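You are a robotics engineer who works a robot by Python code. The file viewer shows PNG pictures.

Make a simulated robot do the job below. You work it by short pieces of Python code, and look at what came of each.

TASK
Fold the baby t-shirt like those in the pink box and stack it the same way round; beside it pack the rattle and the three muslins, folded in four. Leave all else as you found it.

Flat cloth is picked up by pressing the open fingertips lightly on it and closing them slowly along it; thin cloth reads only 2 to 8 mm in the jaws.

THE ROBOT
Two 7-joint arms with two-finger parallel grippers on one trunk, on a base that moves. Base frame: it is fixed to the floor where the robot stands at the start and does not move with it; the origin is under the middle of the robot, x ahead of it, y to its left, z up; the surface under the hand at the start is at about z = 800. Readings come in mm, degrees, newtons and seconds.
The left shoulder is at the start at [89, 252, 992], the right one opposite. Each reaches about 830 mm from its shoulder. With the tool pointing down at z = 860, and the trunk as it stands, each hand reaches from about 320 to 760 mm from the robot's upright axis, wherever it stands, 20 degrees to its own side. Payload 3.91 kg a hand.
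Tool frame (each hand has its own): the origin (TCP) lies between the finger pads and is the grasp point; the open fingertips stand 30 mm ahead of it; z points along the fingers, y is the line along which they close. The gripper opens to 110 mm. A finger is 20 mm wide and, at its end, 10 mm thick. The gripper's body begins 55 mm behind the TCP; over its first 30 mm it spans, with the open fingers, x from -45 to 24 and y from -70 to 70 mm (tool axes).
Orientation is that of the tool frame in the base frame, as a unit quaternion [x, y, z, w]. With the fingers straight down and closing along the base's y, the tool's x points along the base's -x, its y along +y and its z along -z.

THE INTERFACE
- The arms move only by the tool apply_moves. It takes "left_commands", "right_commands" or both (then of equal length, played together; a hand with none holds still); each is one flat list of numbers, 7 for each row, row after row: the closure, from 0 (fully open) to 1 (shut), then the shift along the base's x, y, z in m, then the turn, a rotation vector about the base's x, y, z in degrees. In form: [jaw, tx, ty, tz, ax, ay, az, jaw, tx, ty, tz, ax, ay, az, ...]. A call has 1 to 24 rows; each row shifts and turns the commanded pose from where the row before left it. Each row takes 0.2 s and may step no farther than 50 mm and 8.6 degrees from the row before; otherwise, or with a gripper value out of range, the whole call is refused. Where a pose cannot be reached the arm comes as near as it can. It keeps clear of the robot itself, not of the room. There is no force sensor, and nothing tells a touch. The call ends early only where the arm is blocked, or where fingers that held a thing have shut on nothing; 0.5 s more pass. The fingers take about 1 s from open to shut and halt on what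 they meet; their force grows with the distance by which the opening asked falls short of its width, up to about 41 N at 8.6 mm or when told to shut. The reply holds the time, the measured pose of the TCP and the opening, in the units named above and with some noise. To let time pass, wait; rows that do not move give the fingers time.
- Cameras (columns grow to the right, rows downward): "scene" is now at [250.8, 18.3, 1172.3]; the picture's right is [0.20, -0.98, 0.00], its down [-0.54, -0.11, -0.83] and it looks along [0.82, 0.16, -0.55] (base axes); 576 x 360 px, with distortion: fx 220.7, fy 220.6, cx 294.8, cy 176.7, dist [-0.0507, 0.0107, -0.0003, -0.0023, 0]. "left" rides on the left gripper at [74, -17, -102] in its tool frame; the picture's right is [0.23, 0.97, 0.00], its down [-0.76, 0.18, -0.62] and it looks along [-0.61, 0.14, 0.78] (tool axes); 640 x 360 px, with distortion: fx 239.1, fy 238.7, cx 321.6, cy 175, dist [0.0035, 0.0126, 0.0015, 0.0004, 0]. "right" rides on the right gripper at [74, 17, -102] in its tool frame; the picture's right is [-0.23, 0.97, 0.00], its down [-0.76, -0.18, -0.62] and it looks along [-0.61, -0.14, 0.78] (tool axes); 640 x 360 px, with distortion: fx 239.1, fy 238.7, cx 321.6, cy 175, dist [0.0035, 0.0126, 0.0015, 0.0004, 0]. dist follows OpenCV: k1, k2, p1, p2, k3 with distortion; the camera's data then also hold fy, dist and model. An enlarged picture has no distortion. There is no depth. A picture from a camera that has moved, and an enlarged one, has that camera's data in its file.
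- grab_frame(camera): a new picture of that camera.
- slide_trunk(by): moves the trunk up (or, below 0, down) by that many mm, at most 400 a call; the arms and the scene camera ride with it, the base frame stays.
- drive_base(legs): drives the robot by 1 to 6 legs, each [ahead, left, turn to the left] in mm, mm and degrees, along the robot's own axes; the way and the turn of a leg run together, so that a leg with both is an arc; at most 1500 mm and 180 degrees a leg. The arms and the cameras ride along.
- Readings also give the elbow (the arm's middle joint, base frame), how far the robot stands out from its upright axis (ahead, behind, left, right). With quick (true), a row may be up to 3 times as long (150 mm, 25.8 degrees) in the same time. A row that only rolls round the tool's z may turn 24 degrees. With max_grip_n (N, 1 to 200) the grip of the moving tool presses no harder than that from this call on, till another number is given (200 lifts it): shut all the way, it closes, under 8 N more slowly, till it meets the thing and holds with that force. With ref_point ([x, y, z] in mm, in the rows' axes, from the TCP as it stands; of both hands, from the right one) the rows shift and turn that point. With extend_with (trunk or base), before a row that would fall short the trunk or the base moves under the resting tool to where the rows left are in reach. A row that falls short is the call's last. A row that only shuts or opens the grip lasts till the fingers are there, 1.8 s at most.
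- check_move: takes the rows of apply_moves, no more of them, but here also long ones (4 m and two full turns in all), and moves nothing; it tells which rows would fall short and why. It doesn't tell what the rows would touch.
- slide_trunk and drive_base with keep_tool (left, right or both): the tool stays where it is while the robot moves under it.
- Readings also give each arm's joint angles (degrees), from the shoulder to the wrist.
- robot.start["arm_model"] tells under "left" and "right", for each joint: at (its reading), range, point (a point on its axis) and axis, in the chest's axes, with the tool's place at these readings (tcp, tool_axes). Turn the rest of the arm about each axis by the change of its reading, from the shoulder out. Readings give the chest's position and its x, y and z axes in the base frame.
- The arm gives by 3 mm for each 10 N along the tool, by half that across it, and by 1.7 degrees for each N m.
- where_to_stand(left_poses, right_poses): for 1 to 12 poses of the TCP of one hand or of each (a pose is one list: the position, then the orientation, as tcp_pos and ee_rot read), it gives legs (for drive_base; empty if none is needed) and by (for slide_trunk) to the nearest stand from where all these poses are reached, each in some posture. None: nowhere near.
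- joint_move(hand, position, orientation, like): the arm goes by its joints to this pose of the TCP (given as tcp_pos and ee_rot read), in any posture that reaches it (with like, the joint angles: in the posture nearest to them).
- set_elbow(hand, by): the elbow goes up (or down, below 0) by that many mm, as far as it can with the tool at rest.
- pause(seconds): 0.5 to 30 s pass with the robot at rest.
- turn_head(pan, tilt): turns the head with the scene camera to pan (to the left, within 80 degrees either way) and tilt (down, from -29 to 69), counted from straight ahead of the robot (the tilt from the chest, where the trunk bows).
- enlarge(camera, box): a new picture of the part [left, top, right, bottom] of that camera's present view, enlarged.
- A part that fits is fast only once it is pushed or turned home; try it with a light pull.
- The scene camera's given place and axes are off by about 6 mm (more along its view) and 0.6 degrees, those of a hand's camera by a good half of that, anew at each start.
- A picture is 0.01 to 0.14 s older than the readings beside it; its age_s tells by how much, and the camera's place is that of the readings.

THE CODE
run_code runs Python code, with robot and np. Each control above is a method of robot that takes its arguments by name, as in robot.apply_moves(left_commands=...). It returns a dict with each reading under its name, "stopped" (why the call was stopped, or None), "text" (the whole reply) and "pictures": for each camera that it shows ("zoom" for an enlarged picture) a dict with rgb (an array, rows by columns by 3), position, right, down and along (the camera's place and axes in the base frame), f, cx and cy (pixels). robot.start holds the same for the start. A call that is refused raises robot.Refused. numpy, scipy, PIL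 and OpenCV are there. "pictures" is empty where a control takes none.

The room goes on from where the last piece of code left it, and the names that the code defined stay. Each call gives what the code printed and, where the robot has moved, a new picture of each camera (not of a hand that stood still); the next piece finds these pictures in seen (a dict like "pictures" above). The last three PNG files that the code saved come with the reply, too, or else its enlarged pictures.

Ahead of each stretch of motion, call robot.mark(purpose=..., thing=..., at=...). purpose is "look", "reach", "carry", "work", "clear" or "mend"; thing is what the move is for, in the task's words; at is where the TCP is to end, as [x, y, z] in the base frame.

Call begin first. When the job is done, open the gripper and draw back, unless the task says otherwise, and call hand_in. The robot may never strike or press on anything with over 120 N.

Request:
begin()

```text
The code runs in /workdir/runs/start0.
time_s: 0.0
left_tcp_pos: [516.7, 141.0, 1008.6]
left_ee_rot: [-0.003, 1.0, -0.003, -0.002]
left_grip_width: 110.0
left_joint angles: [154.3, 30.8, -93.4, 92.1, -64.9, 99.8, -116.8]
left_elbow: [355.9, 397.0, 1132.8]
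right_tcp_pos: [490.6, -88.0, 1058.4]
right_ee_rot: [0.0, 1.0, 0.003, 0.001]
right_grip_width: 110.0
right_joint angles: [157.3, 23.0, -88.0, 87.8, -61.1, 104.1, -110.9]
right_elbow: [361.1, -354.0, 1157.9]
trunk travel left (down, up): [-251.0, 263.0]
robot x, y, heading: [1.4, -0.9, -0.0]
stands out: [560.0, 320.0, 460.0, 420.0]
chest position: [73.1, -0.1, 1004.0]
chest axes: [[0.8074, 0.0, -0.59], [0.0, 1.0, 0.0], [0.59, 0.0, 0.8074]]
head pan, tilt: [11.2, 33.6]
at 0 s; pictures: scene, right, left
```

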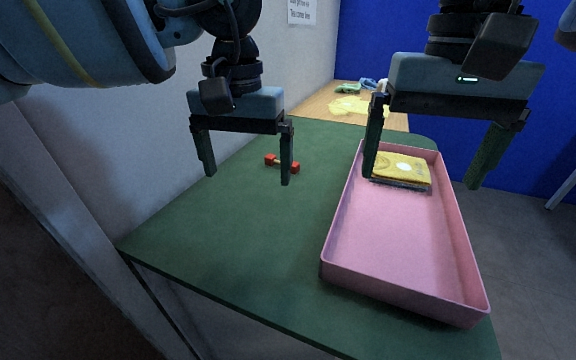

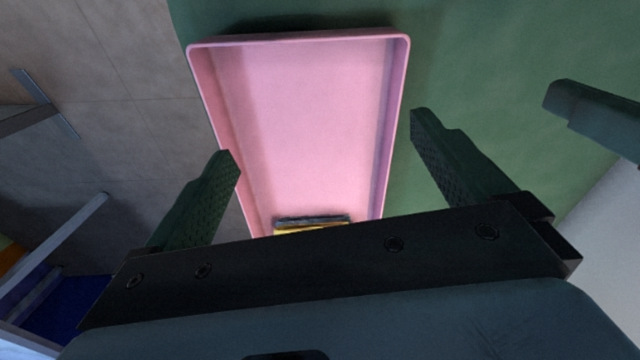

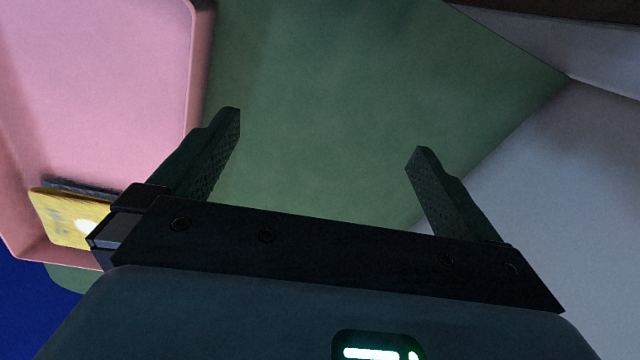

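```python
import json
s=robot.start
print({k:v for k,v in s.items() if k not in ('pictures','arm_model','text')})
print(s['arm_model'])
for k,p in s['pictures'].items(): print(k,{a:b for a,b in p.items() if a!='rgb'})
r=robot.enlarge(camera='scene',box=[290,60,440,150])
r=robot.enlarge(camera='scene',box=[345,130,455,205])
r=robot.enlarge(camera='scene',box=[240,0,360,75])
print({a:b for a,b in r['pictures']['zoom'].items() if a!='rgb'}, r['pictures']['zoom']['rgb'].shape)
```

```text
{'stopped': None, 'time_s': 0.0, 'left_tcp_pos': [516.7, 141.0, 1008.6], 'left_ee_rot': [-0.003, 1.0, -0.003, -0.002], 'left_grip_width': 110.0, 'left_joint angles': [154.3, 30.8, -93.4, 92.1, -64.9, 99.8, -116.8], 'left_elbow': [355.9, 397.0, 1132.8], 'right_tcp_pos': [490.6, -88.0, 1058.4], 'right_ee_rot': [0.0, 1.0, 0.003, 0.001], 'right_grip_width': 110.0, 'right_joint angles': [157.3, 23.0, -88.0, 87.8, -61.1, 104.1, -110.9], 'right_elbow': [361.1, -354.0, 1157.9], 'trunk travel left (down, up)': [-251.0, 263.0], 'robot x, y, heading': [1.4, -0.9, -0.0], 'stands out': [560.0, 320.0, 460.0, 420.0], 'chest position': [73.1, -0.1, 1004.0], 'chest axes': [[0.8074, 0.0, -0.59], [0.0, 1.0, 0.0], [0.59, 0.0, 0.8074]], 'head pan, tilt': [11.2, 33.6]}
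{'left': {'at': [154.32, 30.79, -93.44, 92.05, -64.9, 99.82, -116.78], 'range': [[-66.0, 170.0], [-23.0, 147.0], [-147.0, 147.0], [2.0, 144.0], [-164.0, 164.0], [-115.0, 115.0], [-172.0, 172.0]], 'point': [[20.0, 182.0, 0.0], [20.0, 252.0, 0.0], [57.2, 303.1, 77.3], [152.2, 396.7, 270.7], [189.4, 325.0, 334.3], [244.1, 142.2, 419.2], [276.4, 141.9, 374.7]], 'axis': [[0.0, -1.0, 0.0], [-0.9012, 0.0, 0.4334], [-0.3723, -0.512, -0.7741], [0.8863, 0.0515, -0.4603], [-0.262, 0.8753, -0.4065], [0.7218, 0.4574, 0.5195], [-0.5865, 0.0057, 0.8099]], 'slides': [False, False, False, False, False, False, False], 'tcp': [355.6, 141.1, 265.3], 'tool_axes': [[-0.8099, -0.0077, -0.5865], [-0.0029, 1.0, -0.0091], [0.5865, -0.0057, -0.8099]]}, 'right': {'at': [157.33, 22.96, -88.0, 87.84, -61.13, 104.1, -110.85], 'range': [[-66.0, 170.0], [-23.0, 147.0], [-147.0, 147.0], [2.0, 144.0], [-164.0, 164.0], [-115.0, 115.0], [-172.0, 172.0]], 'point': [[20.0, -182.0, 0.0], [20.0, -252.0, 0.0], [55.4, -291.0, 84.8], [141.6, -354.2, 294.0], [165.0, -278.0, 358.8], [192.5, -89.0, 443.4], [225.0, -88.7, 399.1]], 'axis': [[0.0, -1.0, 0.0], [0.9228, 0.0, -0.3854], [0.3548, -0.3902, 0.8496], [-0.9274, -0.0321, 0.3726], [0.1314, 0.9048, 0.405], [-0.7544, 0.3563, -0.5513], [0.5918, 0.0057, -0.8061]], 'slides': [False, False, False, False, False, False, False], 'tcp': [304.9, -87.9, 290.3], 'tool_axes': [[-0.8061, 0.0003, -0.5918], [-0.0031, 1.0, 0.0048], [0.5918, 0.0057, -0.8061]]}}
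scene {'position': array([ 250.8,   18.3, 1172.3]), 'right': array([ 0.1951, -0.9808,  0.    ]), 'down': array([-0.5421, -0.1078, -0.8334]), 'along': array([ 0.8174,  0.1626, -0.5527]), 'f': 220.7, 'cx': 294.8, 'cy': 176.7, 'fy': 220.6, 'dist': array([-0.0507,  0.0107, -0.0003, -0.0023,  0.    ]), 'model': 'radial', 'age_s': 0.026}
right {'position': array([ 416.1,  -70.5, 1160.5]), 'right': array([0.2274, 0.9738, 0.005 ]), 'down': array([ 0.7598, -0.1807,  0.6246]), 'along': array([ 0.6091, -0.1382, -0.7809]), 'f': 239.1, 'cx': 321.6, 'cy': 175.0, 'fy': 238.7, 'dist': array([0.0035, 0.0126, 0.0015, 0.0004, 0.    ]), 'model': 'radial', 'age_s': 0.023}
left {'position': array([ 443.1,  124.5, 1111.3]), 'right': array([-0.2349,  0.972 , -0.0059]), 'down': array([0.7625, 0.1881, 0.6191]), 'along': array([ 0.6029,  0.1409, -0.7853]), 'f': 239.1, 'cx': 321.6, 'cy': 175.0, 'fy': 238.7, 'dist': array([0.0035, 0.0126, 0.0015, 0.0004, 0.    ]), 'model': 'radial', 'age_s': 0.023}
{'position': array([ 250.8,   18.3, 1172.3]), 'right': array([ 0.1951, -0.9808,  0.    ]), 'down': array([-0.5421, -0.1078, -0.8334]), 'along': array([ 0.8174,  0.1626, -0.5527]), 'f': 987.7, 'cx': 261.6, 'cy': 818.5, 'age_s': 0.026} (358, 576, 3)
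at 0 s; pictures: 002_zoom.png, 003_zoom.png, 004_zoom.png
```

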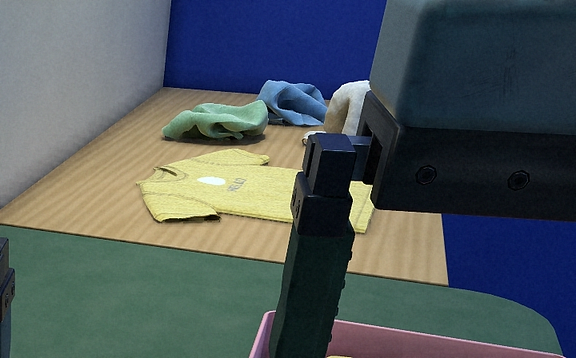

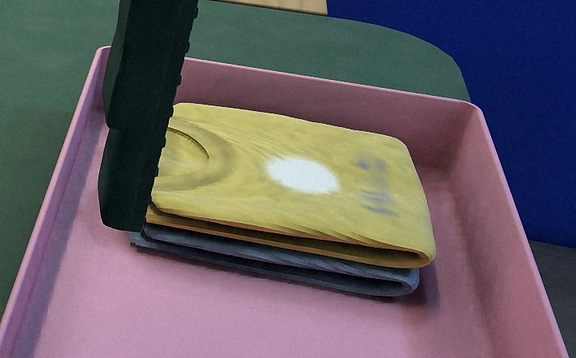

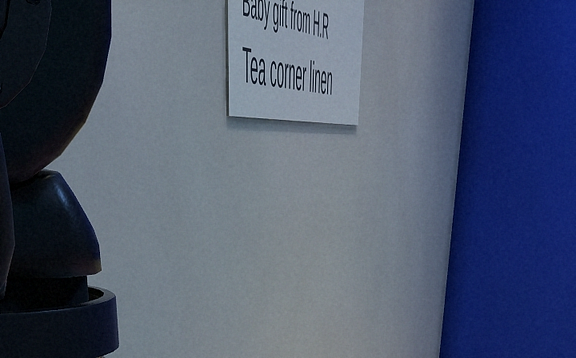

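```python
import cv2, numpy as np
from PIL import Image
from scipy.spatial.transform import Rotation as Rot
np.set_printoptions(precision=1,suppress=True,linewidth=160)
def K(p): return np.array([[p['f'],0,p['cx']],[0,p.get('fy',p['f']),p['cy']],[0,0,1.]])
def D(p): return np.array(p['dist'],float) if p.get('dist') is not None else np.zeros(5)
def RR(p): return np.array([p['right'],p['down'],p['along']],float)
def ray(p,uv):
    n=cv2.undistortPointsIter(np.array([[uv]],float),K(p),D(p),None,None,(cv2.TERM_CRITERIA_COUNT|cv2.TERM_CRITERIA_EPS,50,1e-9))[0,0]
    d=RR(p).T@np.array([n[0],n[1],1.]); return d/np.linalg.norm(d)
def onz(p,uv,z):
    d=ray(p,uv); o=np.array(p['position'],float); return o+d*(z-o[2])/d[2]
def proj(p,X):
    X=np.atleast_2d(np.array(X,float)); c=(X-np.array(p['position']))@RR(p).T
    uv,_=cv2.projectPoints(c.reshape(-1,1,3),np.zeros(3),np.zeros(3),K(p),D(p))
    uv=uv.reshape(-1,2); uv[c[:,2]<=1]=-1e4
    return uv
def tri(*obs):
    A=np.zeros((3,3));b=np.zeros(3)
    for p,uv in obs:
        d=ray(p,uv);M=np.eye(3)-np.outer(d,d);A+=M;b+=M@np.array(p['position'])
    X=np.linalg.solve(A,b)
    res=[np.linalg.norm(np.cross(ray(p,uv),X-np.array(p['position']))) for p,uv in obs]
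    return X,np.round(res,1)
def save(a,name,scale=1):
    im=Image.fromarray(np.asarray(a).astype(np.uint8))
    if scale!=1: im=im.resize((int(im.width*scale),int(im.height*scale)),Image.BICUBIC)
    im.save(name)
S0=robot.start['pictures']
p=S0['scene']
for n,uv in dict(gL=(115,247),gFarL=(289,115),gFarR=(410,133),gR=(437,145),gnear=(395,359),gR2=(500,359),wL=(335,79),wR=(409,131),rattle=(282,168),boxA=(321,280),boxB=(478,328)).items(): print(n,onz(p,uv,800))
p=S0['right']
print(tri((S0['scene'],(321,258)),(S0['right'],(409,36))))
print(tri((S0['scene'],(489,312)),(S0['right'],(187,46))))
print(tri((S0['scene'],(115,247)),(S0['left'],(569,77))))
save(S0['scene']['rgb'],'a.png',2.5)
```

```text
gL [464.9 445.8 800. ]
gFarL [1377.2  273.6  800. ]
gFarR [1248.  -308.3  800. ]
gR [1139.  -388.6  800. ]
gnear [380.4 -98.  800. ]
gR2 [ 405.3 -244.4  800. ]
wL [2528.5   79.7  800. ]
wR [1272.3 -309.5  800. ]
rattle [843.4 178.5 800. ]
boxA [480.1  15.6 800. ]
boxB [ 442.8 -232.1  800. ]
(array([484.4,  17.9, 854.8]), array([2.6, 2.6]))
(array([ 437.3, -224.3,  857. ]), array([4.9, 4.9]))
(array([459.4, 432.4, 808.8]), array([2.2, 2.2]))
at 0 s; pictures: a.png
```

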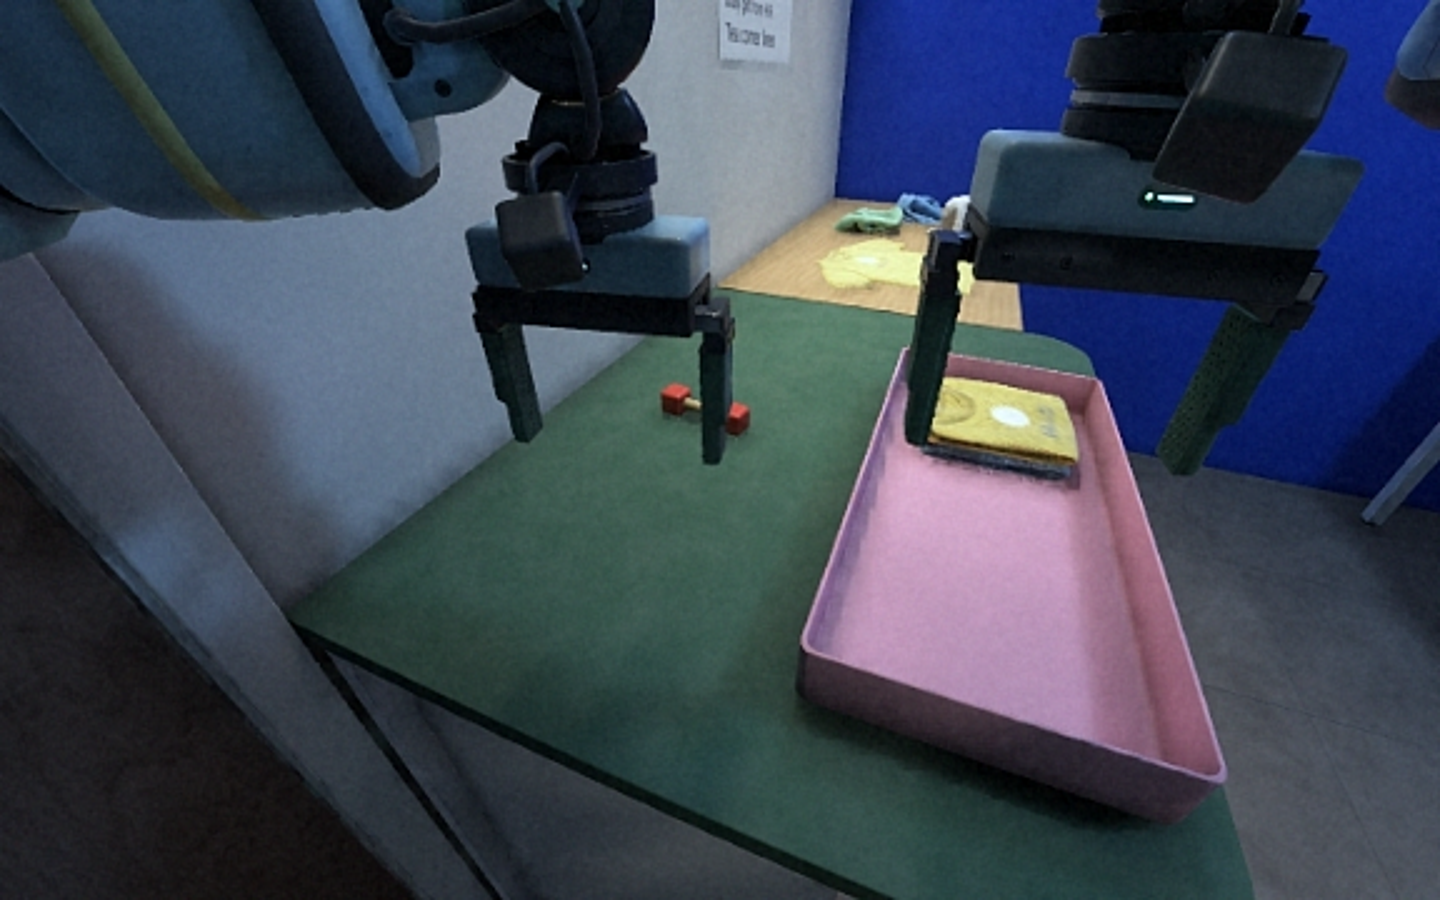

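```python
robot.mark(purpose='look',thing='the way to the baby t-shirt',at=[490.6,-88.0,1058.4])
r=robot.turn_head(pan=-55,tilt=30)
print(r['text'])
P1=r['pictures'].get('scene') or robot.grab_frame(camera='scene')['pictures']['scene']
save(P1['rgb'],'a.png',2.5)
```

```text
time_s: 1.8
left_tcp_pos: [516.7, 141.1, 1008.6]
left_ee_rot: [-0.003, 1.0, -0.003, -0.002]
left_grip_width: 110.0
left_joint angles: [154.3, 30.8, -93.4, 92.1, -64.9, 99.8, -116.8]
left_elbow: [355.9, 397.0, 1132.8]
right_tcp_pos: [490.6, -88.0, 1058.3]
right_ee_rot: [0.0, 1.0, 0.003, 0.001]
right_grip_width: 110.0
right_joint angles: [157.3, 23.0, -88.0, 87.8, -61.1, 104.1, -110.9]
right_elbow: [361.1, -354.0, 1157.9]
trunk travel left (down, up): [-251.0, 263.0]
robot x, y, heading: [1.4, -0.9, -0.0]
stands out: [560.0, 320.0, 460.0, 420.0]
chest position: [73.1, -0.1, 1004.0]
chest axes: [[0.8074, 0.0, -0.59], [0.0, 1.0, 0.0], [0.59, 0.0, 0.8074]]
head pan, tilt: [-55.0, 30.0]
at 2 s; pictures: scene, a.png
```

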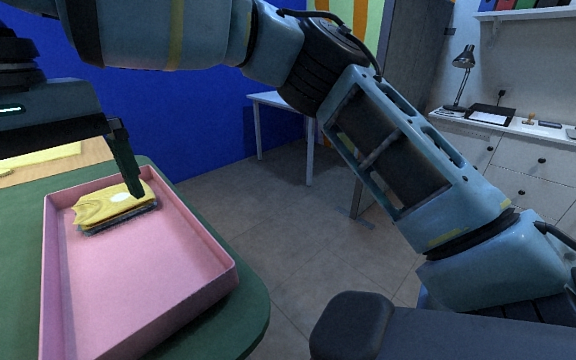

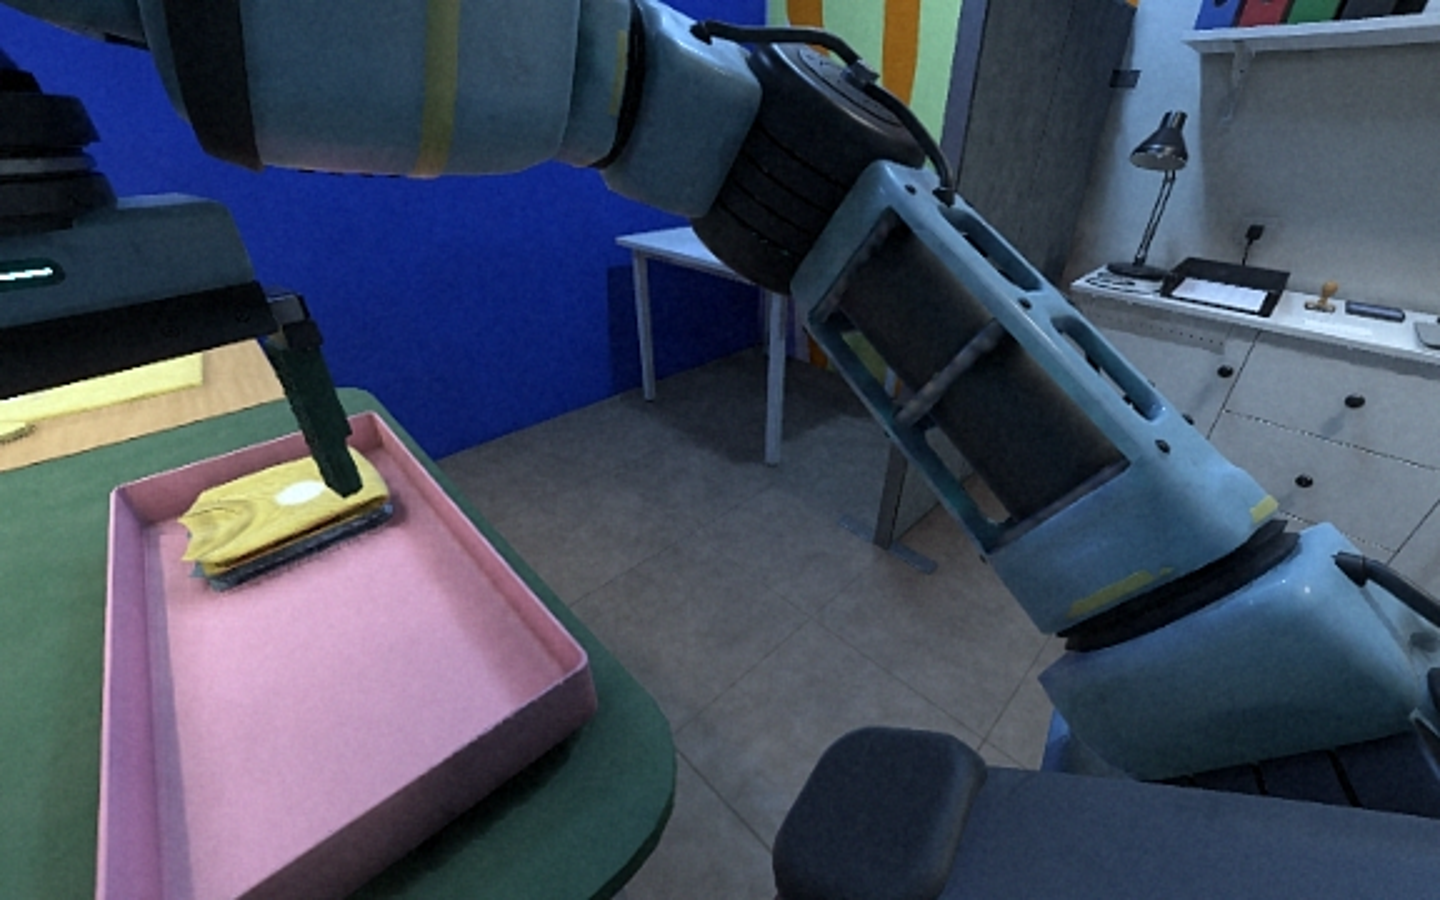

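```python
p=P1
print({a:b for a,b in p.items() if a!='rgb'})
for n,uv in dict(leg1=(650,400),leg2=(772,463),part=(882,545),foot1=(932,572),foot2=(845,520),blue1=(440,457),blue2=(745,350)).items(): print(n,onz(p,np.array(uv)/2.5,0))
for n,uv in dict(t1=(675,760),t2=(600,890),t3=(640,690),t4=(440,470),t5=(350,390),w=(260,340),w2=(283,395)).items(): print(n,onz(p,np.array(uv)/2.5,803))
z1=robot.enlarge(camera='scene',box=[60,165,170,245])['pictures']['zoom']
save(z1['rgb'],'a.png',2)
z2=robot.enlarge(camera='left',box=[10,165,130,265])['pictures']['zoom']
save(z2['rgb'],'b.png',2)
z3=robot.enlarge(camera='right',box=[255,190,375,255])['pictures']['zoom']
save(z3['rgb'],'c.png',2)
```

```text
{'position': array([ 213.6,  -78.2, 1178.1]), 'right': array([-0.8, -0.6,  0. ]), 'down': array([-0.3,  0.4, -0.9]), 'along': array([ 0.5, -0.7, -0.5]), 'f': 220.7, 'cx': 294.8, 'cy': 176.7, 'fy': 220.6, 'dist': array([-0.1,  0. , -0. , -0. ,  0. ]), 'model': 'radial', 'age_s': 0.025}
leg1 [ 1965.8 -1837.9     0. ]
leg2 [ 1169.  -1688.2     0. ]
part [  613.1 -1469.1     0. ]
foot1 [  437.7 -1437.8     0. ]
foot2 [  769.  -1519.8     0. ]
blue1 [2309.1 -944.3    0. ]
blue2 [ 1971.8 -2675.6     0. ]
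t1 [ 370.  -228.2  803. ]
t2 [ 355.3 -145.   803. ]
t3 [ 427.7 -254.7  803. ]
t4 [ 850.9 -336.8  803. ]
t5 [1209.1 -382.3  803. ]
w [1641.4 -387.5  803. ]
w2 [1282.7 -308.4  803. ]
at 2 s; pictures: a.png, b.png, c.png
```

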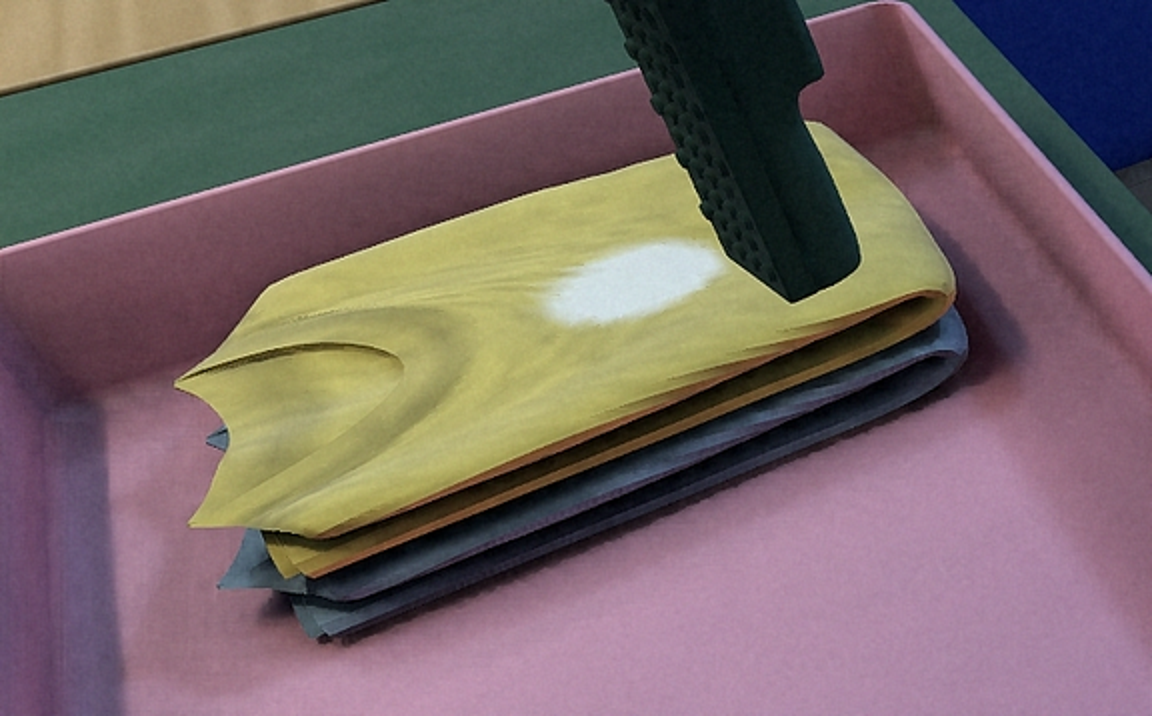

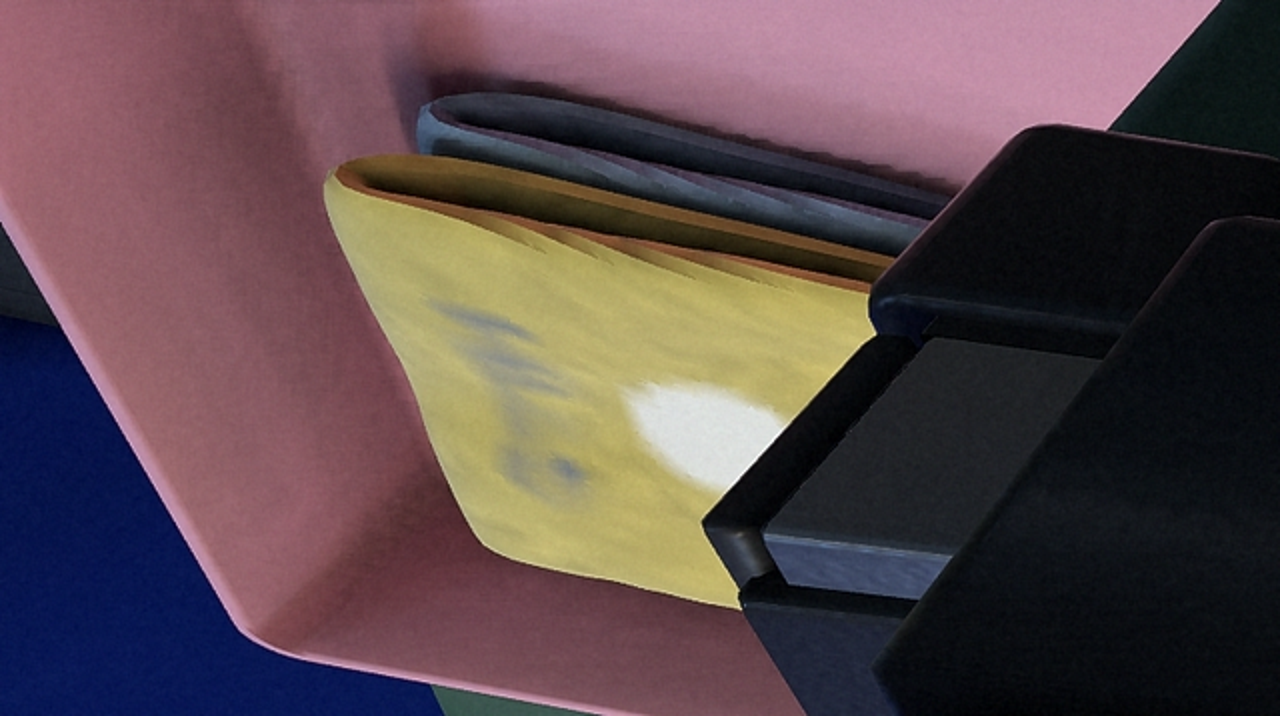

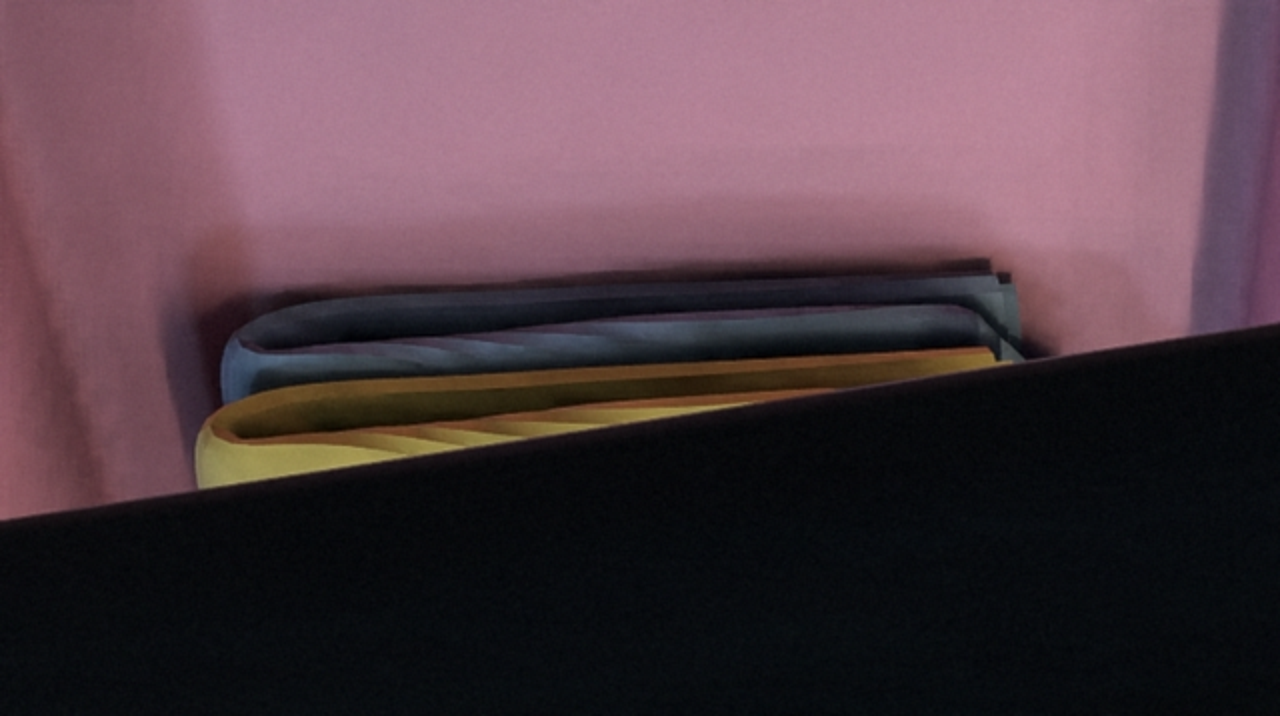

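```python
np.set_printoptions(precision=2,suppress=True,linewidth=160)
TH=np.radians(-11.0)
def toR(X):
    X=np.array(X,float); c,s=np.cos(TH),np.sin(TH); o=X.copy(); o[...,0]=c*X[...,0]+s*X[...,1]; o[...,1]=-s*X[...,0]+c*X[...,1]; return o
def toB(X):
    X=np.array(X,float); c,s=np.cos(TH),np.sin(TH); o=X.copy(); o[...,0]=c*X[...,0]-s*X[...,1]; o[...,1]=s*X[...,0]+c*X[...,1]; return o
p=S0['scene']
def zz(u,v): return (290+u*150/576,60+v*150/576)
for n,uv in dict(collar=(150,175),slv1=(218,218),slv2=(268,160),hem1=(366,232),green=(215,138),blue=(300,124),wallcorner=(163,88),wf=(447,285),wf2=(441,215),wl=(0,222)).items(): print(n,toR(onz(p,zz(*uv),803)))
for n,uv in dict(tipA=(176,383),tipB=(190,525),shA=(272,283),shB=(325,537),fA=(820,123),fB=(953,292)).items(): print(n,toR(onz(z1,np.array(uv)/2,835)))
X,res=tri((z1,np.array((953,295))/2),(z2,np.array((332,175))/2),(z3,np.array((205,425))/2));print(toR(X),res)
X,res=tri((z1,np.array((632,282))/2),(z2,np.array((712,437))/2));print('dot',toR(X),res)
for n,uv in dict(a=(112,490),b=(372,412),c=(588,660)).items(): print(n,toR(onz(P1,np.array(uv)/2.5,857)))
for n,uv in dict(a=(908,349),b=(1100,378),c=(1226,778),d=(800,645)).items(): print(n,toR(onz(p,np.array(uv)/2.5,857)))
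for n,uv in dict(a=(1075,290),b=(1439,358)).items(): print('sideboard',n,toR(onz(P1,np.array(uv)/2.5,800)),toR(onz(P1,np.array(uv)/2.5,900)))
```

```text
collar [1547.32  378.05  803.  ]
slv1 [1381.74  239.85  803.  ]
slv2 [1714.31  220.52  803.  ]
hem1 [1404.72   48.79  803.  ]
green [1827.84  331.16  803.  ]
blue [2010.06  201.6   803.  ]
wallcorner [2248.69  531.71  803.  ]
wf [1253.7   -48.02  803.  ]
wf2 [1523.69  -45.82  803.  ]
wl [1251.59  504.79  803.  ]
tipA [934.38  76.77 835.  ]
tipB [851.9  76.5 835. ]
shA [980.59  53.29 835.  ]
shB [821.49  51.49 835.  ]
fA [974.15 -94.1  835.  ]
fB [827.9  -97.83 835.  ]
[ 828.5  -100.6   831.78] [3.3 2.1 4.4]
dot [880.97 -27.25 842.39] [3.5 3.5]
a [1005.29  119.33  857.  ]
b [1010.51 -133.13  857.  ]
c [ 477.76 -137.09  857.  ]
a [990.83 113.11 857.  ]
b [ 998.   -132.02  857.  ]
c [ 473.5  -133.25  857.  ]
d [471.19 113.69 857.  ]
sideboard a [  646.98 -1732.92   800.  ] [  535.27 -1284.12   900.  ]
sideboard b [  -55.19 -1752.81   800.  ] [   18.81 -1298.75   900.  ]
at 2 s; pictures: none, as the robot has not moved
```

```python
robot.mark(purpose='look',thing='the way to the baby t-shirt',at=[490.6,-88.0,1058.4])
r=robot.turn_head(pan=-80,tilt=32)
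P2=r['pictures']['scene']
save(np.clip((P2['rgb']/255.)**0.7*255,0,255),'a.png',2.5)
```

```text
Traceback (most recent call last):
  File "code6", line 4, in <module>
    P2=r['pictures']['scene']
       ~~~~~~~~~~~~~^^^^^^^^^
KeyError: 'scene'
at 3 s; pictures: scene
```

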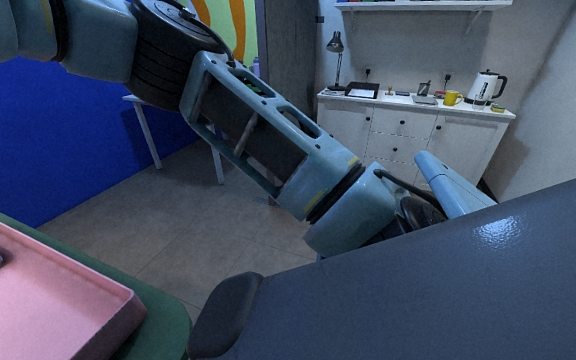

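```python
P2=seen['scene']
print(toR(onz(P2,(478,183),0)),toR(onz(P2,(495,202),0)))
ST=r
def rpose(r=None):
    r=r or ST
    x,y,h=r['robot x, y, heading']; q=toR([x,y,0]); return np.array([q[0],q[1],h-np.degrees(TH)])
def legs_for(start,targets):
    legs=[];cur=np.array(start,float)
    for t in targets:
        t=np.array(t,float); h=np.radians(cur[2]); d=t[:2]-cur[:2]
        loc=np.array([np.cos(h)*d[0]+np.sin(h)*d[1],-np.sin(h)*d[0]+np.cos(h)*d[1]])
        w=np.radians(t[2]-cur[2])
        if abs(w)>1e-4:
            V=np.array([[np.sin(w),-(1-np.cos(w))],[1-np.cos(w),np.sin(w)]])/w
            loc=np.linalg.solve(V,loc)
        legs.append([round(float(loc[0]),1),round(float(loc[1]),1),round(float(np.degrees(w)),2)]);cur=t
    return legs
def show(r):
    print('t',r['time_s'],'stopped:',r['stopped'],'| base(R)',rpose(r),'trunk',r['trunk travel left (down, up)'],'out',r['stands out'],'head',r['head pan, tilt'])
    for h in ('left','right'):
        print(' ',h,'tcpR',toR(r[h+'_tcp_pos']),'w',r[h+'_grip_width'],'j',r[h+'_joint angles'],'elbR',toR(r[h+'_elbow']))
L=legs_for(rpose(),[(20,-680,11),(1150,-680,22)])
print(L)
robot.mark(purpose='reach',thing='baby t-shirt',at=toB([1600,0,1008]).tolist())
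robot.turn_head(pan=35,tilt=40)
ST=robot.drive_base(legs=L); show(ST); print(ST['text'][:300])
```

```text
[ -882.35 -2359.88     0.  ] [ -934.16 -2055.75     0.  ]
[[-111.5, -670.4, 0.0], [1085.1, -321.4, 11.0]]
t 17.4 stopped: None | base(R) [1148.79 -687.53   21.3 ] trunk [-251.0, 263.0] out [560.0, 320.0, 460.0, 420.0] head [35.0, 39.9]
  left tcpR [1577.07 -365.8  1008.3 ] w 110.0 j [154.3, 30.8, -93.4, 92.1, -64.9, 99.8, -116.8] elbR [1334.21 -187.06 1133.  ]
  right tcpR [1636.35 -588.48 1058.3 ] w 110.0 j [157.3, 23.0, -88.0, 87.8, -61.1, 104.1, -110.9] elbR [1612.32 -883.59 1158.  ]
time_s: 17.4
left_tcp_pos: [1478.3, -660.0, 1008.3]
left_ee_rot: [-0.094, 0.996, -0.003, -0.002]
left_grip_width: 110.0
left_joint angles: [154.3, 30.8, -93.4, 92.1, -64.9, 99.8, -116.8]
left_elbow: [1274.0, -438.2, 1133.0]
right_tcp_pos: [1494.0, -889.9, 1058.3]
right_ee_rot: [-0.09, 0.996, 0.003,
at 17 s; pictures: scene, right, left
```

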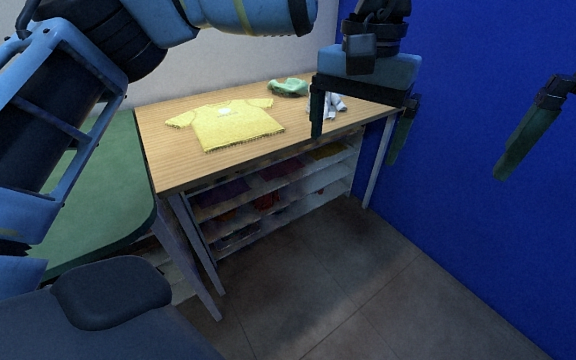

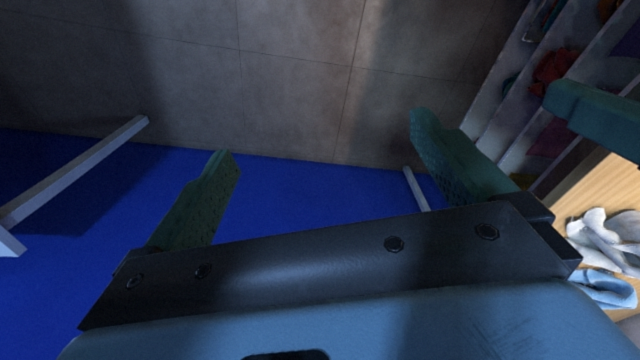

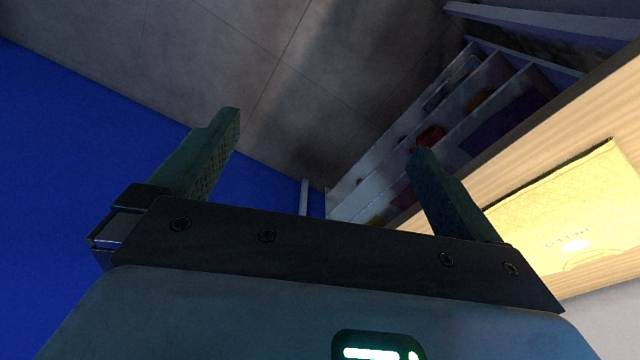

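```python
P3=dict(seen)
p=P3['scene']
save(np.clip((p['rgb']/255.)**0.7*255,0,255),'a.png',2.5)
z=robot.enlarge(camera='scene',box=[150,70,350,170])['pictures']['zoom'];Z3=z
save(z['rgb'],'b.png',2.5)
for n,uv in dict(fl=(156,193),bl=(133,108),fr=(390,111)).items(): print(n,toR(onz(p,uv,803)))
for n,uv in dict(legL=(221,293),legG=(218,319),legR=(365,208),shR=(348,195),shL=(217,264)).items(): print(n,toR(onz(p,uv,0)))
print(toR(tri((p,(206,153)),(P3['left'],(612,140)))[0]),tri((p,(206,153)),(P3['left'],(612,140)))[1])
print(toR(tri((p,(156,193)),(S0['scene'],(409,132)))[0]))
```

```text
fl [1276.32  -64.21  803.  ]
bl [1266.3  555.7  803. ]
fr [2130.96  -64.89  803.  ]
legL [1291.13   42.71    0.  ]
legG [1237.57  -65.1     0.  ]
legR [2336.03   41.77    0.  ]
shR [2327.56  204.46    0.  ]
shL [1327.22  208.5     0.  ]
[1425.06   26.7   807.53] [2.3 2.3]
[1277.04  -60.42  803.74]
at 17 s; pictures: a.png, b.png
```

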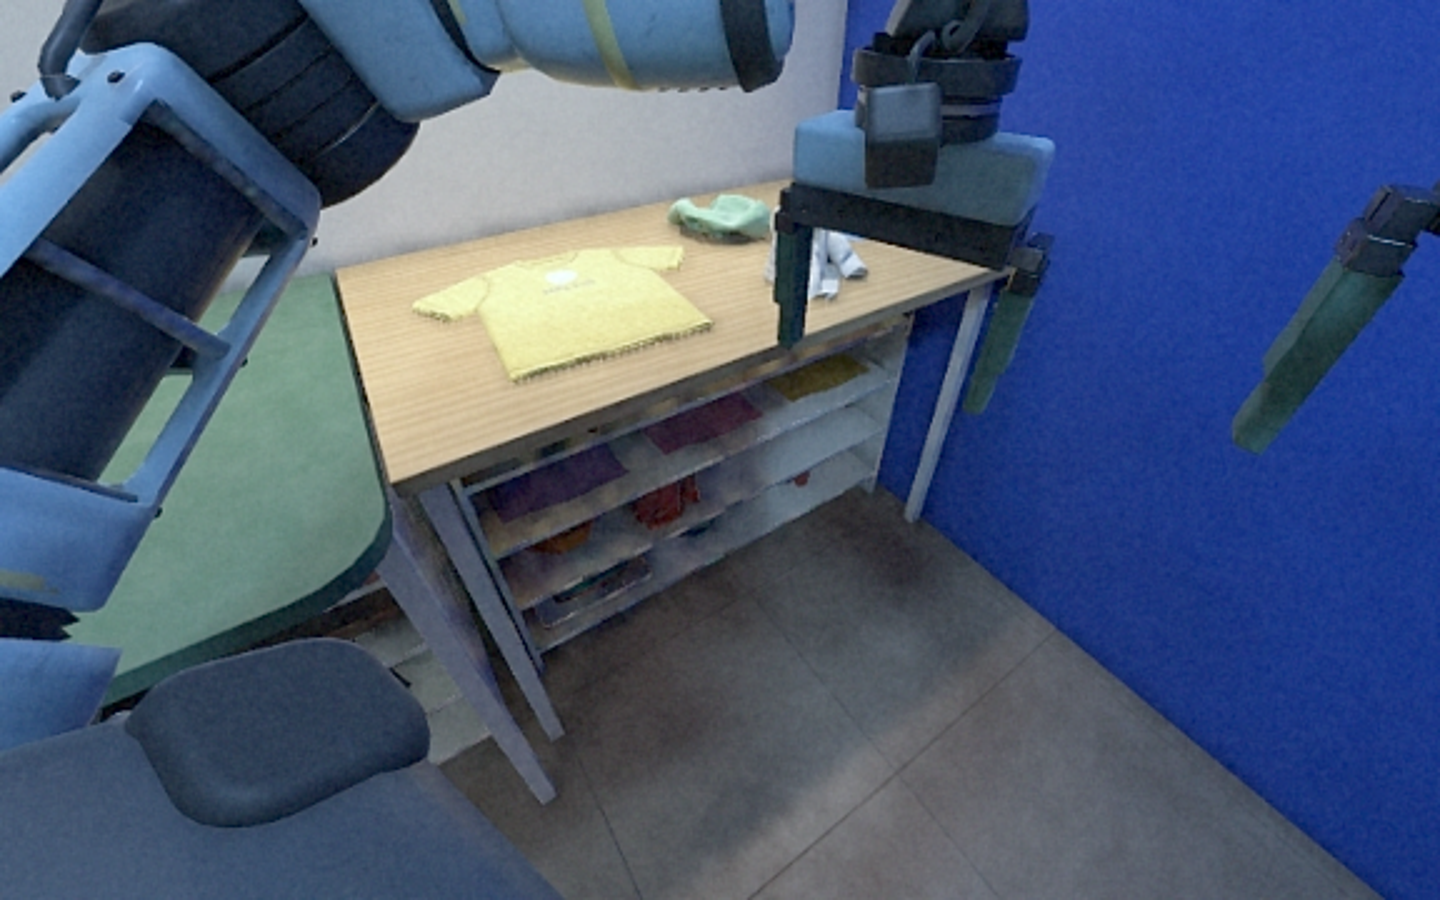

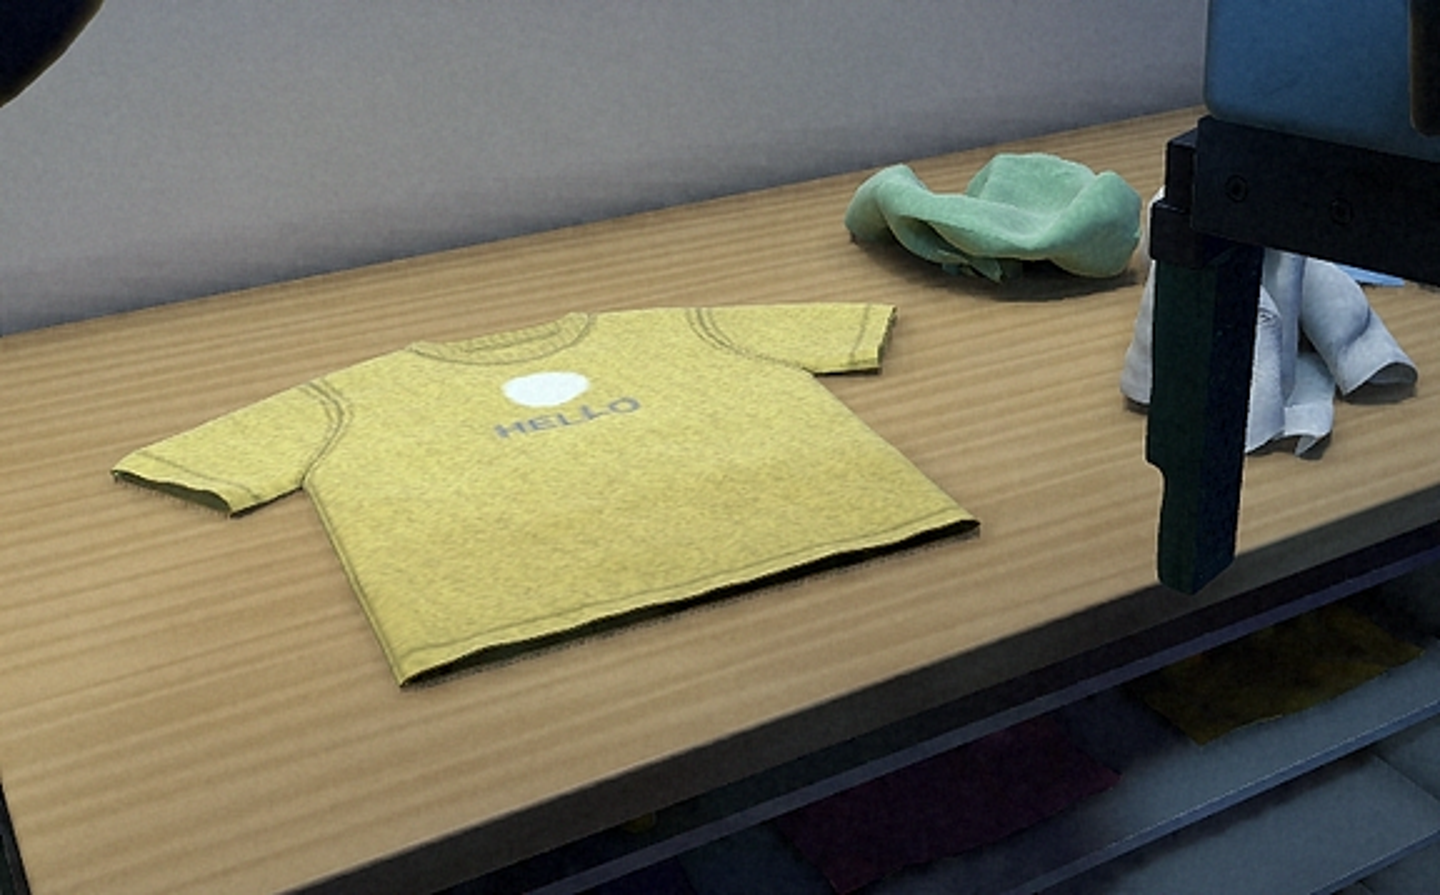

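```python
pts=dict(hemL=(401,684),hemR=(979,523),pitL=(302,485),pitR=(815,372),cuffLt=(111,469),cuffLb=(231,513),cuffRt=(896,306),cuffRb=(879,370),shL=(310,381),shR=(700,307),nL=(412,345),nR=(585,312),dot=(546,388))
for n,uv in pts.items(): print(n,toR(onz(Z3,np.array(uv)/2.5,806)))
for n,uv in dict(f1=(280,880),f2=(1439,475),l=(25,880),b1=(0,335),b2=(1200,106),g1=(850,240),g2=(1120,277),w1=(1122,400),w2=(1300,452),w3=(1415,385)).items(): print(n,toR(onz(Z3,np.array(uv)/2.5,802)))
```

```text
hemL [1421.42   40.86  806.  ]
hemR [1693.05   27.25  806.  ]
pitL [1431.99  248.95  806.  ]
pitR [1710.37  232.56  806.  ]
cuffLt [1355.41  321.3   806.  ]
cuffLb [1395.88  237.3   806.  ]
cuffRt [1798.96  295.84  806.  ]
cuffRb [1742.11  214.84  806.  ]
shL [1467.58  379.04  806.  ]
shR [1697.09  361.65  806.  ]
nL [1530.8   399.66  806.  ]
nR [1634.76  393.17  806.  ]
dot [1574.99  295.98  806.  ]
f1 [1350.32  -54.83  802.  ]
f2 [1919.97  -52.81  802.  ]
l [1274.95   -4.68  802.  ]
b1 [1330.31  563.89  802.  ]
b2 [2248.75  565.5   802.  ]
g1 [1838.25  430.15  802.  ]
g2 [1950.91  269.08  802.  ]
w1 [1839.02  111.87  802.  ]
w2 [1878.34    6.9   802.  ]
w3 [1989.32   36.38  802.  ]
at 17 s; pictures: none, as the robot has not moved
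```

```python
robot.mark(purpose='look',thing='baby t-shirt',at=ST['left_tcp_pos'])
ST=robot.turn_head(pan=0,tilt=58)
def grab(c): return robot.grab_frame(camera=c)['pictures'][c]
p=grab('scene');P4=p
save(np.clip((p['rgb']/255.)**0.6*255,0,255),'a.png',2.5)
print(p['position'],p['along'])
```

```text
[1222.6 -850.2 1136.4] [ 0.52  0.1  -0.85]
at 19 s; pictures: scene, a.png
```

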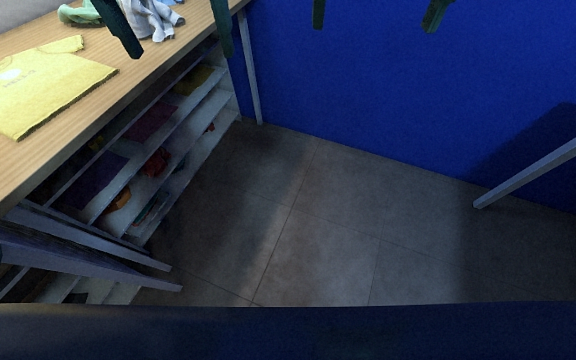

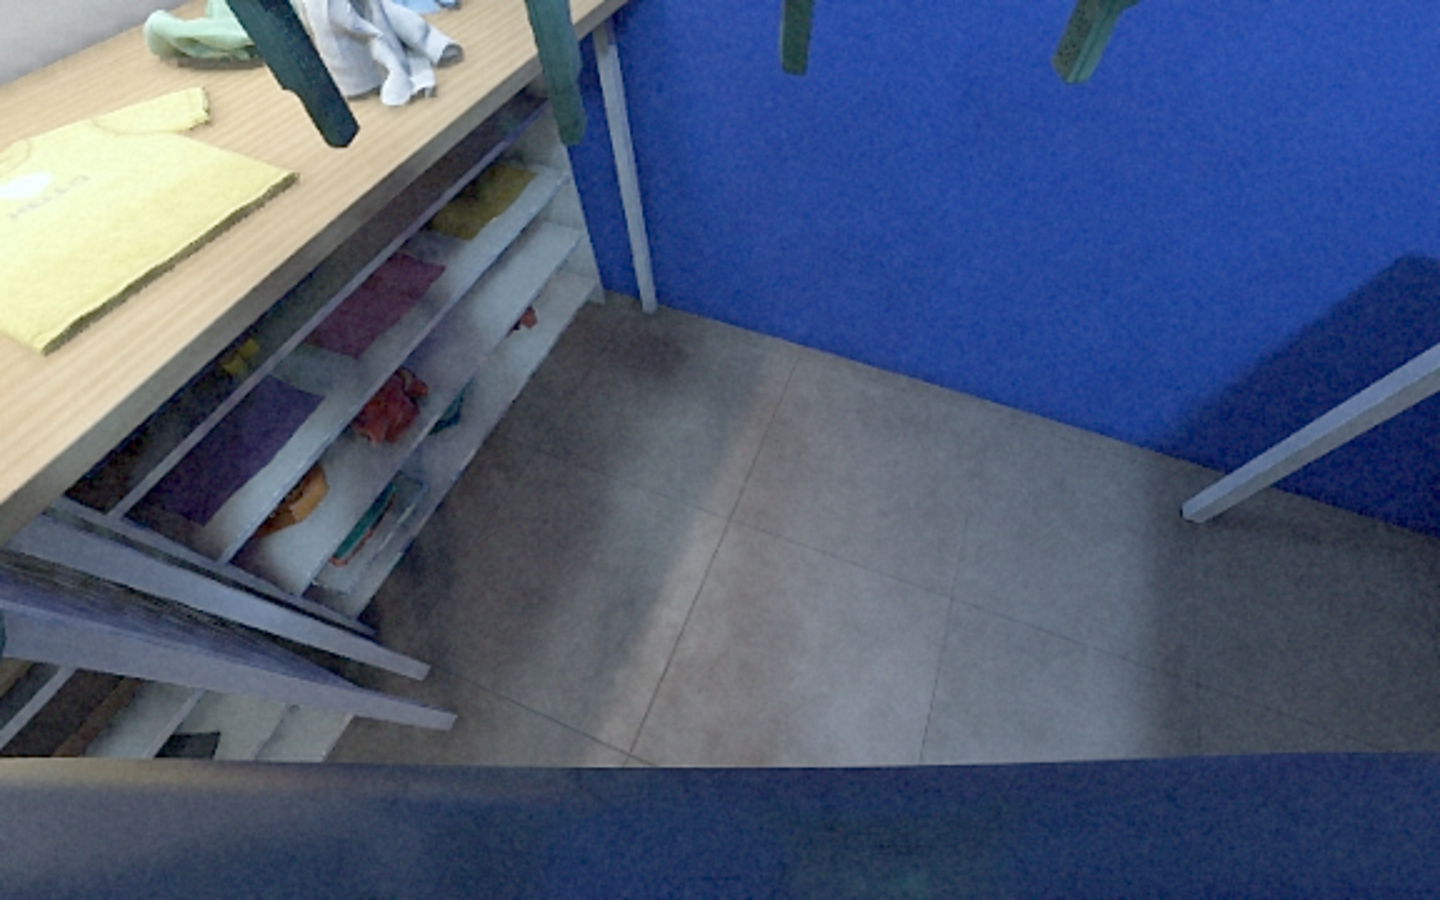

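```python
L=legs_for(rpose(),[(1615,-355,90)])
print(L)
robot.mark(purpose='reach',thing='baby t-shirt',at=toB([1475,160,1008]).tolist())
ST=robot.drive_base(legs=L); show(ST)
```

```text
[[571.1, -209.5, 68.7]]
t 22.6 stopped: None | base(R) [1611.98 -350.97   90.2 ] trunk [-251.0, 263.0] out [560.0, 320.0, 460.0, 420.0] head [0.0, 58.0]
  left tcpR [1468.22  165.39 1008.3 ] w 110.0 j [154.3, 30.8, -93.4, 92.1, -64.9, 99.8, -116.8] elbR [1213.81    2.55 1133.  ]
  right tcpR [1697.37  140.56 1058.2 ] w 110.0 j [157.3, 23.0, -88.0, 87.9, -61.1, 104.1, -110.9] elbR [1964.77   12.22 1158.  ]
at 23 s; pictures: scene, right, left
```

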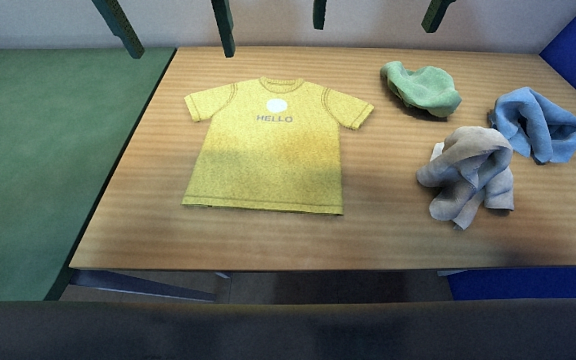

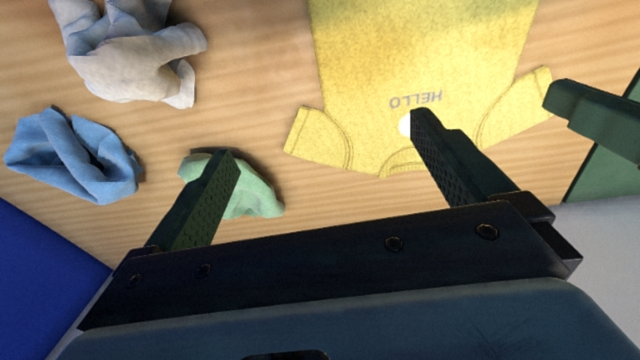

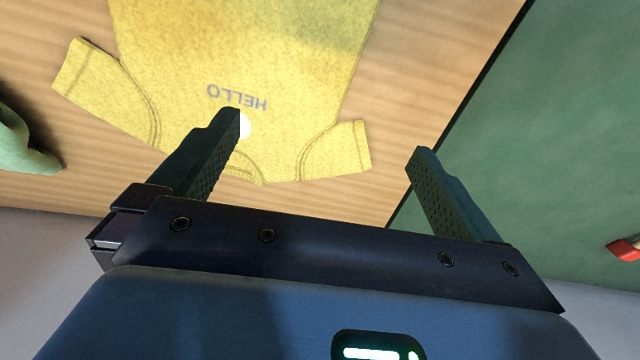

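```python
P5=dict(seen)
def warp(p,u0,u1,v0,v1,z,sc):
    W=int((u1-u0)*sc);H=int((v1-v0)*sc)
    U,V=np.meshgrid(u0+(np.arange(W)+.5)/sc,v1-(np.arange(H)+.5)/sc)
    X=toB(np.stack([U,V,np.full_like(U,z)],-1)).reshape(-1,3)
    c=(X-np.array(p['position']))@RR(p).T
    x=c[:,0]/c[:,2];y=c[:,1]/c[:,2];k1,k2,p1,p2,k3=D(p);r2=x*x+y*y
    f=1+k1*r2+k2*r2**2+k3*r2**3
    xd=x*f+2*p1*x*y+p2*(r2+2*x*x);yd=y*f+p1*(r2+2*y*y)+2*p2*x*y
    mx=(p['f']*xd+p['cx']).reshape(H,W).astype(np.float32);my=(p.get('fy',p['f'])*yd+p['cy']).reshape(H,W).astype(np.float32)
    bad=((c[:,2]<=1)|(r2>6)).reshape(H,W); mx[bad]=-100
    im=cv2.remap(np.ascontiguousarray(p['rgb']),mx,my,cv2.INTER_CUBIC)
    h,w=p['rgb'].shape[:2]
    m=(mx>=1)&(mx<=w-2)&(my>=1)&(my<=h-2)
    return im,m
def grid(im,u0,u1,v0,v1,sc,step=50):
    im=im.copy();ov=im.copy()
    for u in range(int(np.ceil(u0/step)*step),int(u1),step):
        x=int((u-u0)*sc);cv2.line(ov,(x,0),(x,im.shape[0]),(255,255,255),1)
    for v in range(int(np.ceil(v0/step)*step),int(v1),step):
        y=int((v1-v)*sc);cv2.line(ov,(0,y),(im.shape[1],y),(255,255,255),1)
    im=cv2.addWeighted(im,.72,ov,.28,0)
    for u in range(int(np.ceil(u0/step)*step),int(u1),step):
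        cv2.putText(im,str(u),(int((u-u0)*sc)-18,14),cv2.FONT_HERSHEY_SIMPLEX,.45,(255,0,0),1,cv2.LINE_AA)
    for v in range(int(np.ceil(v0/step)*step),int(v1),step):
        cv2.putText(im,str(v),(2,int((v1-v)*sc)+4),cv2.FONT_HERSHEY_SIMPLEX,.45,(255,0,0),1,cv2.LINE_AA)
    return im
def top(p,box,z=805,sc=2,name='a.png',gam=1.0):
    im,m=warp(p,*box,z,sc)
    if gam!=1: im=((im/255.)**gam*255).astype(np.uint8)
    im=grid(im,*box,sc)
    if name: save(im,name)
    return im
def zoomR(cam,box,z=805,p=None,zs=None):
    p=p or grab(cam)
    u0,u1,v0,v1=box
    uv=proj(p,toB([[u,v,zq] for u in (u0,u1) for v in (v0,v1) for zq in (zs or [z])]))
    h,w=p['rgb'].shape[:2]
    b=[max(0,int(uv[:,0].min())),max(0,int(uv[:,1].min())),min(w,int(uv[:,0].max())+1),min(h,int(uv[:,1].max())+1)]
    return robot.enlarge(camera=cam,box=b)['pictures']['zoom']
box=(1300,1850,-70,450)
zs=zoomR('scene',(1340,1820,10,420),p=P5['scene'])
top(zs,box,name='a.png');top(P5['left'],box,name='b.png');top(P5['right'],box,name='c.png')
```

```text
at 23 s; pictures: a.png, b.png, c.png
```

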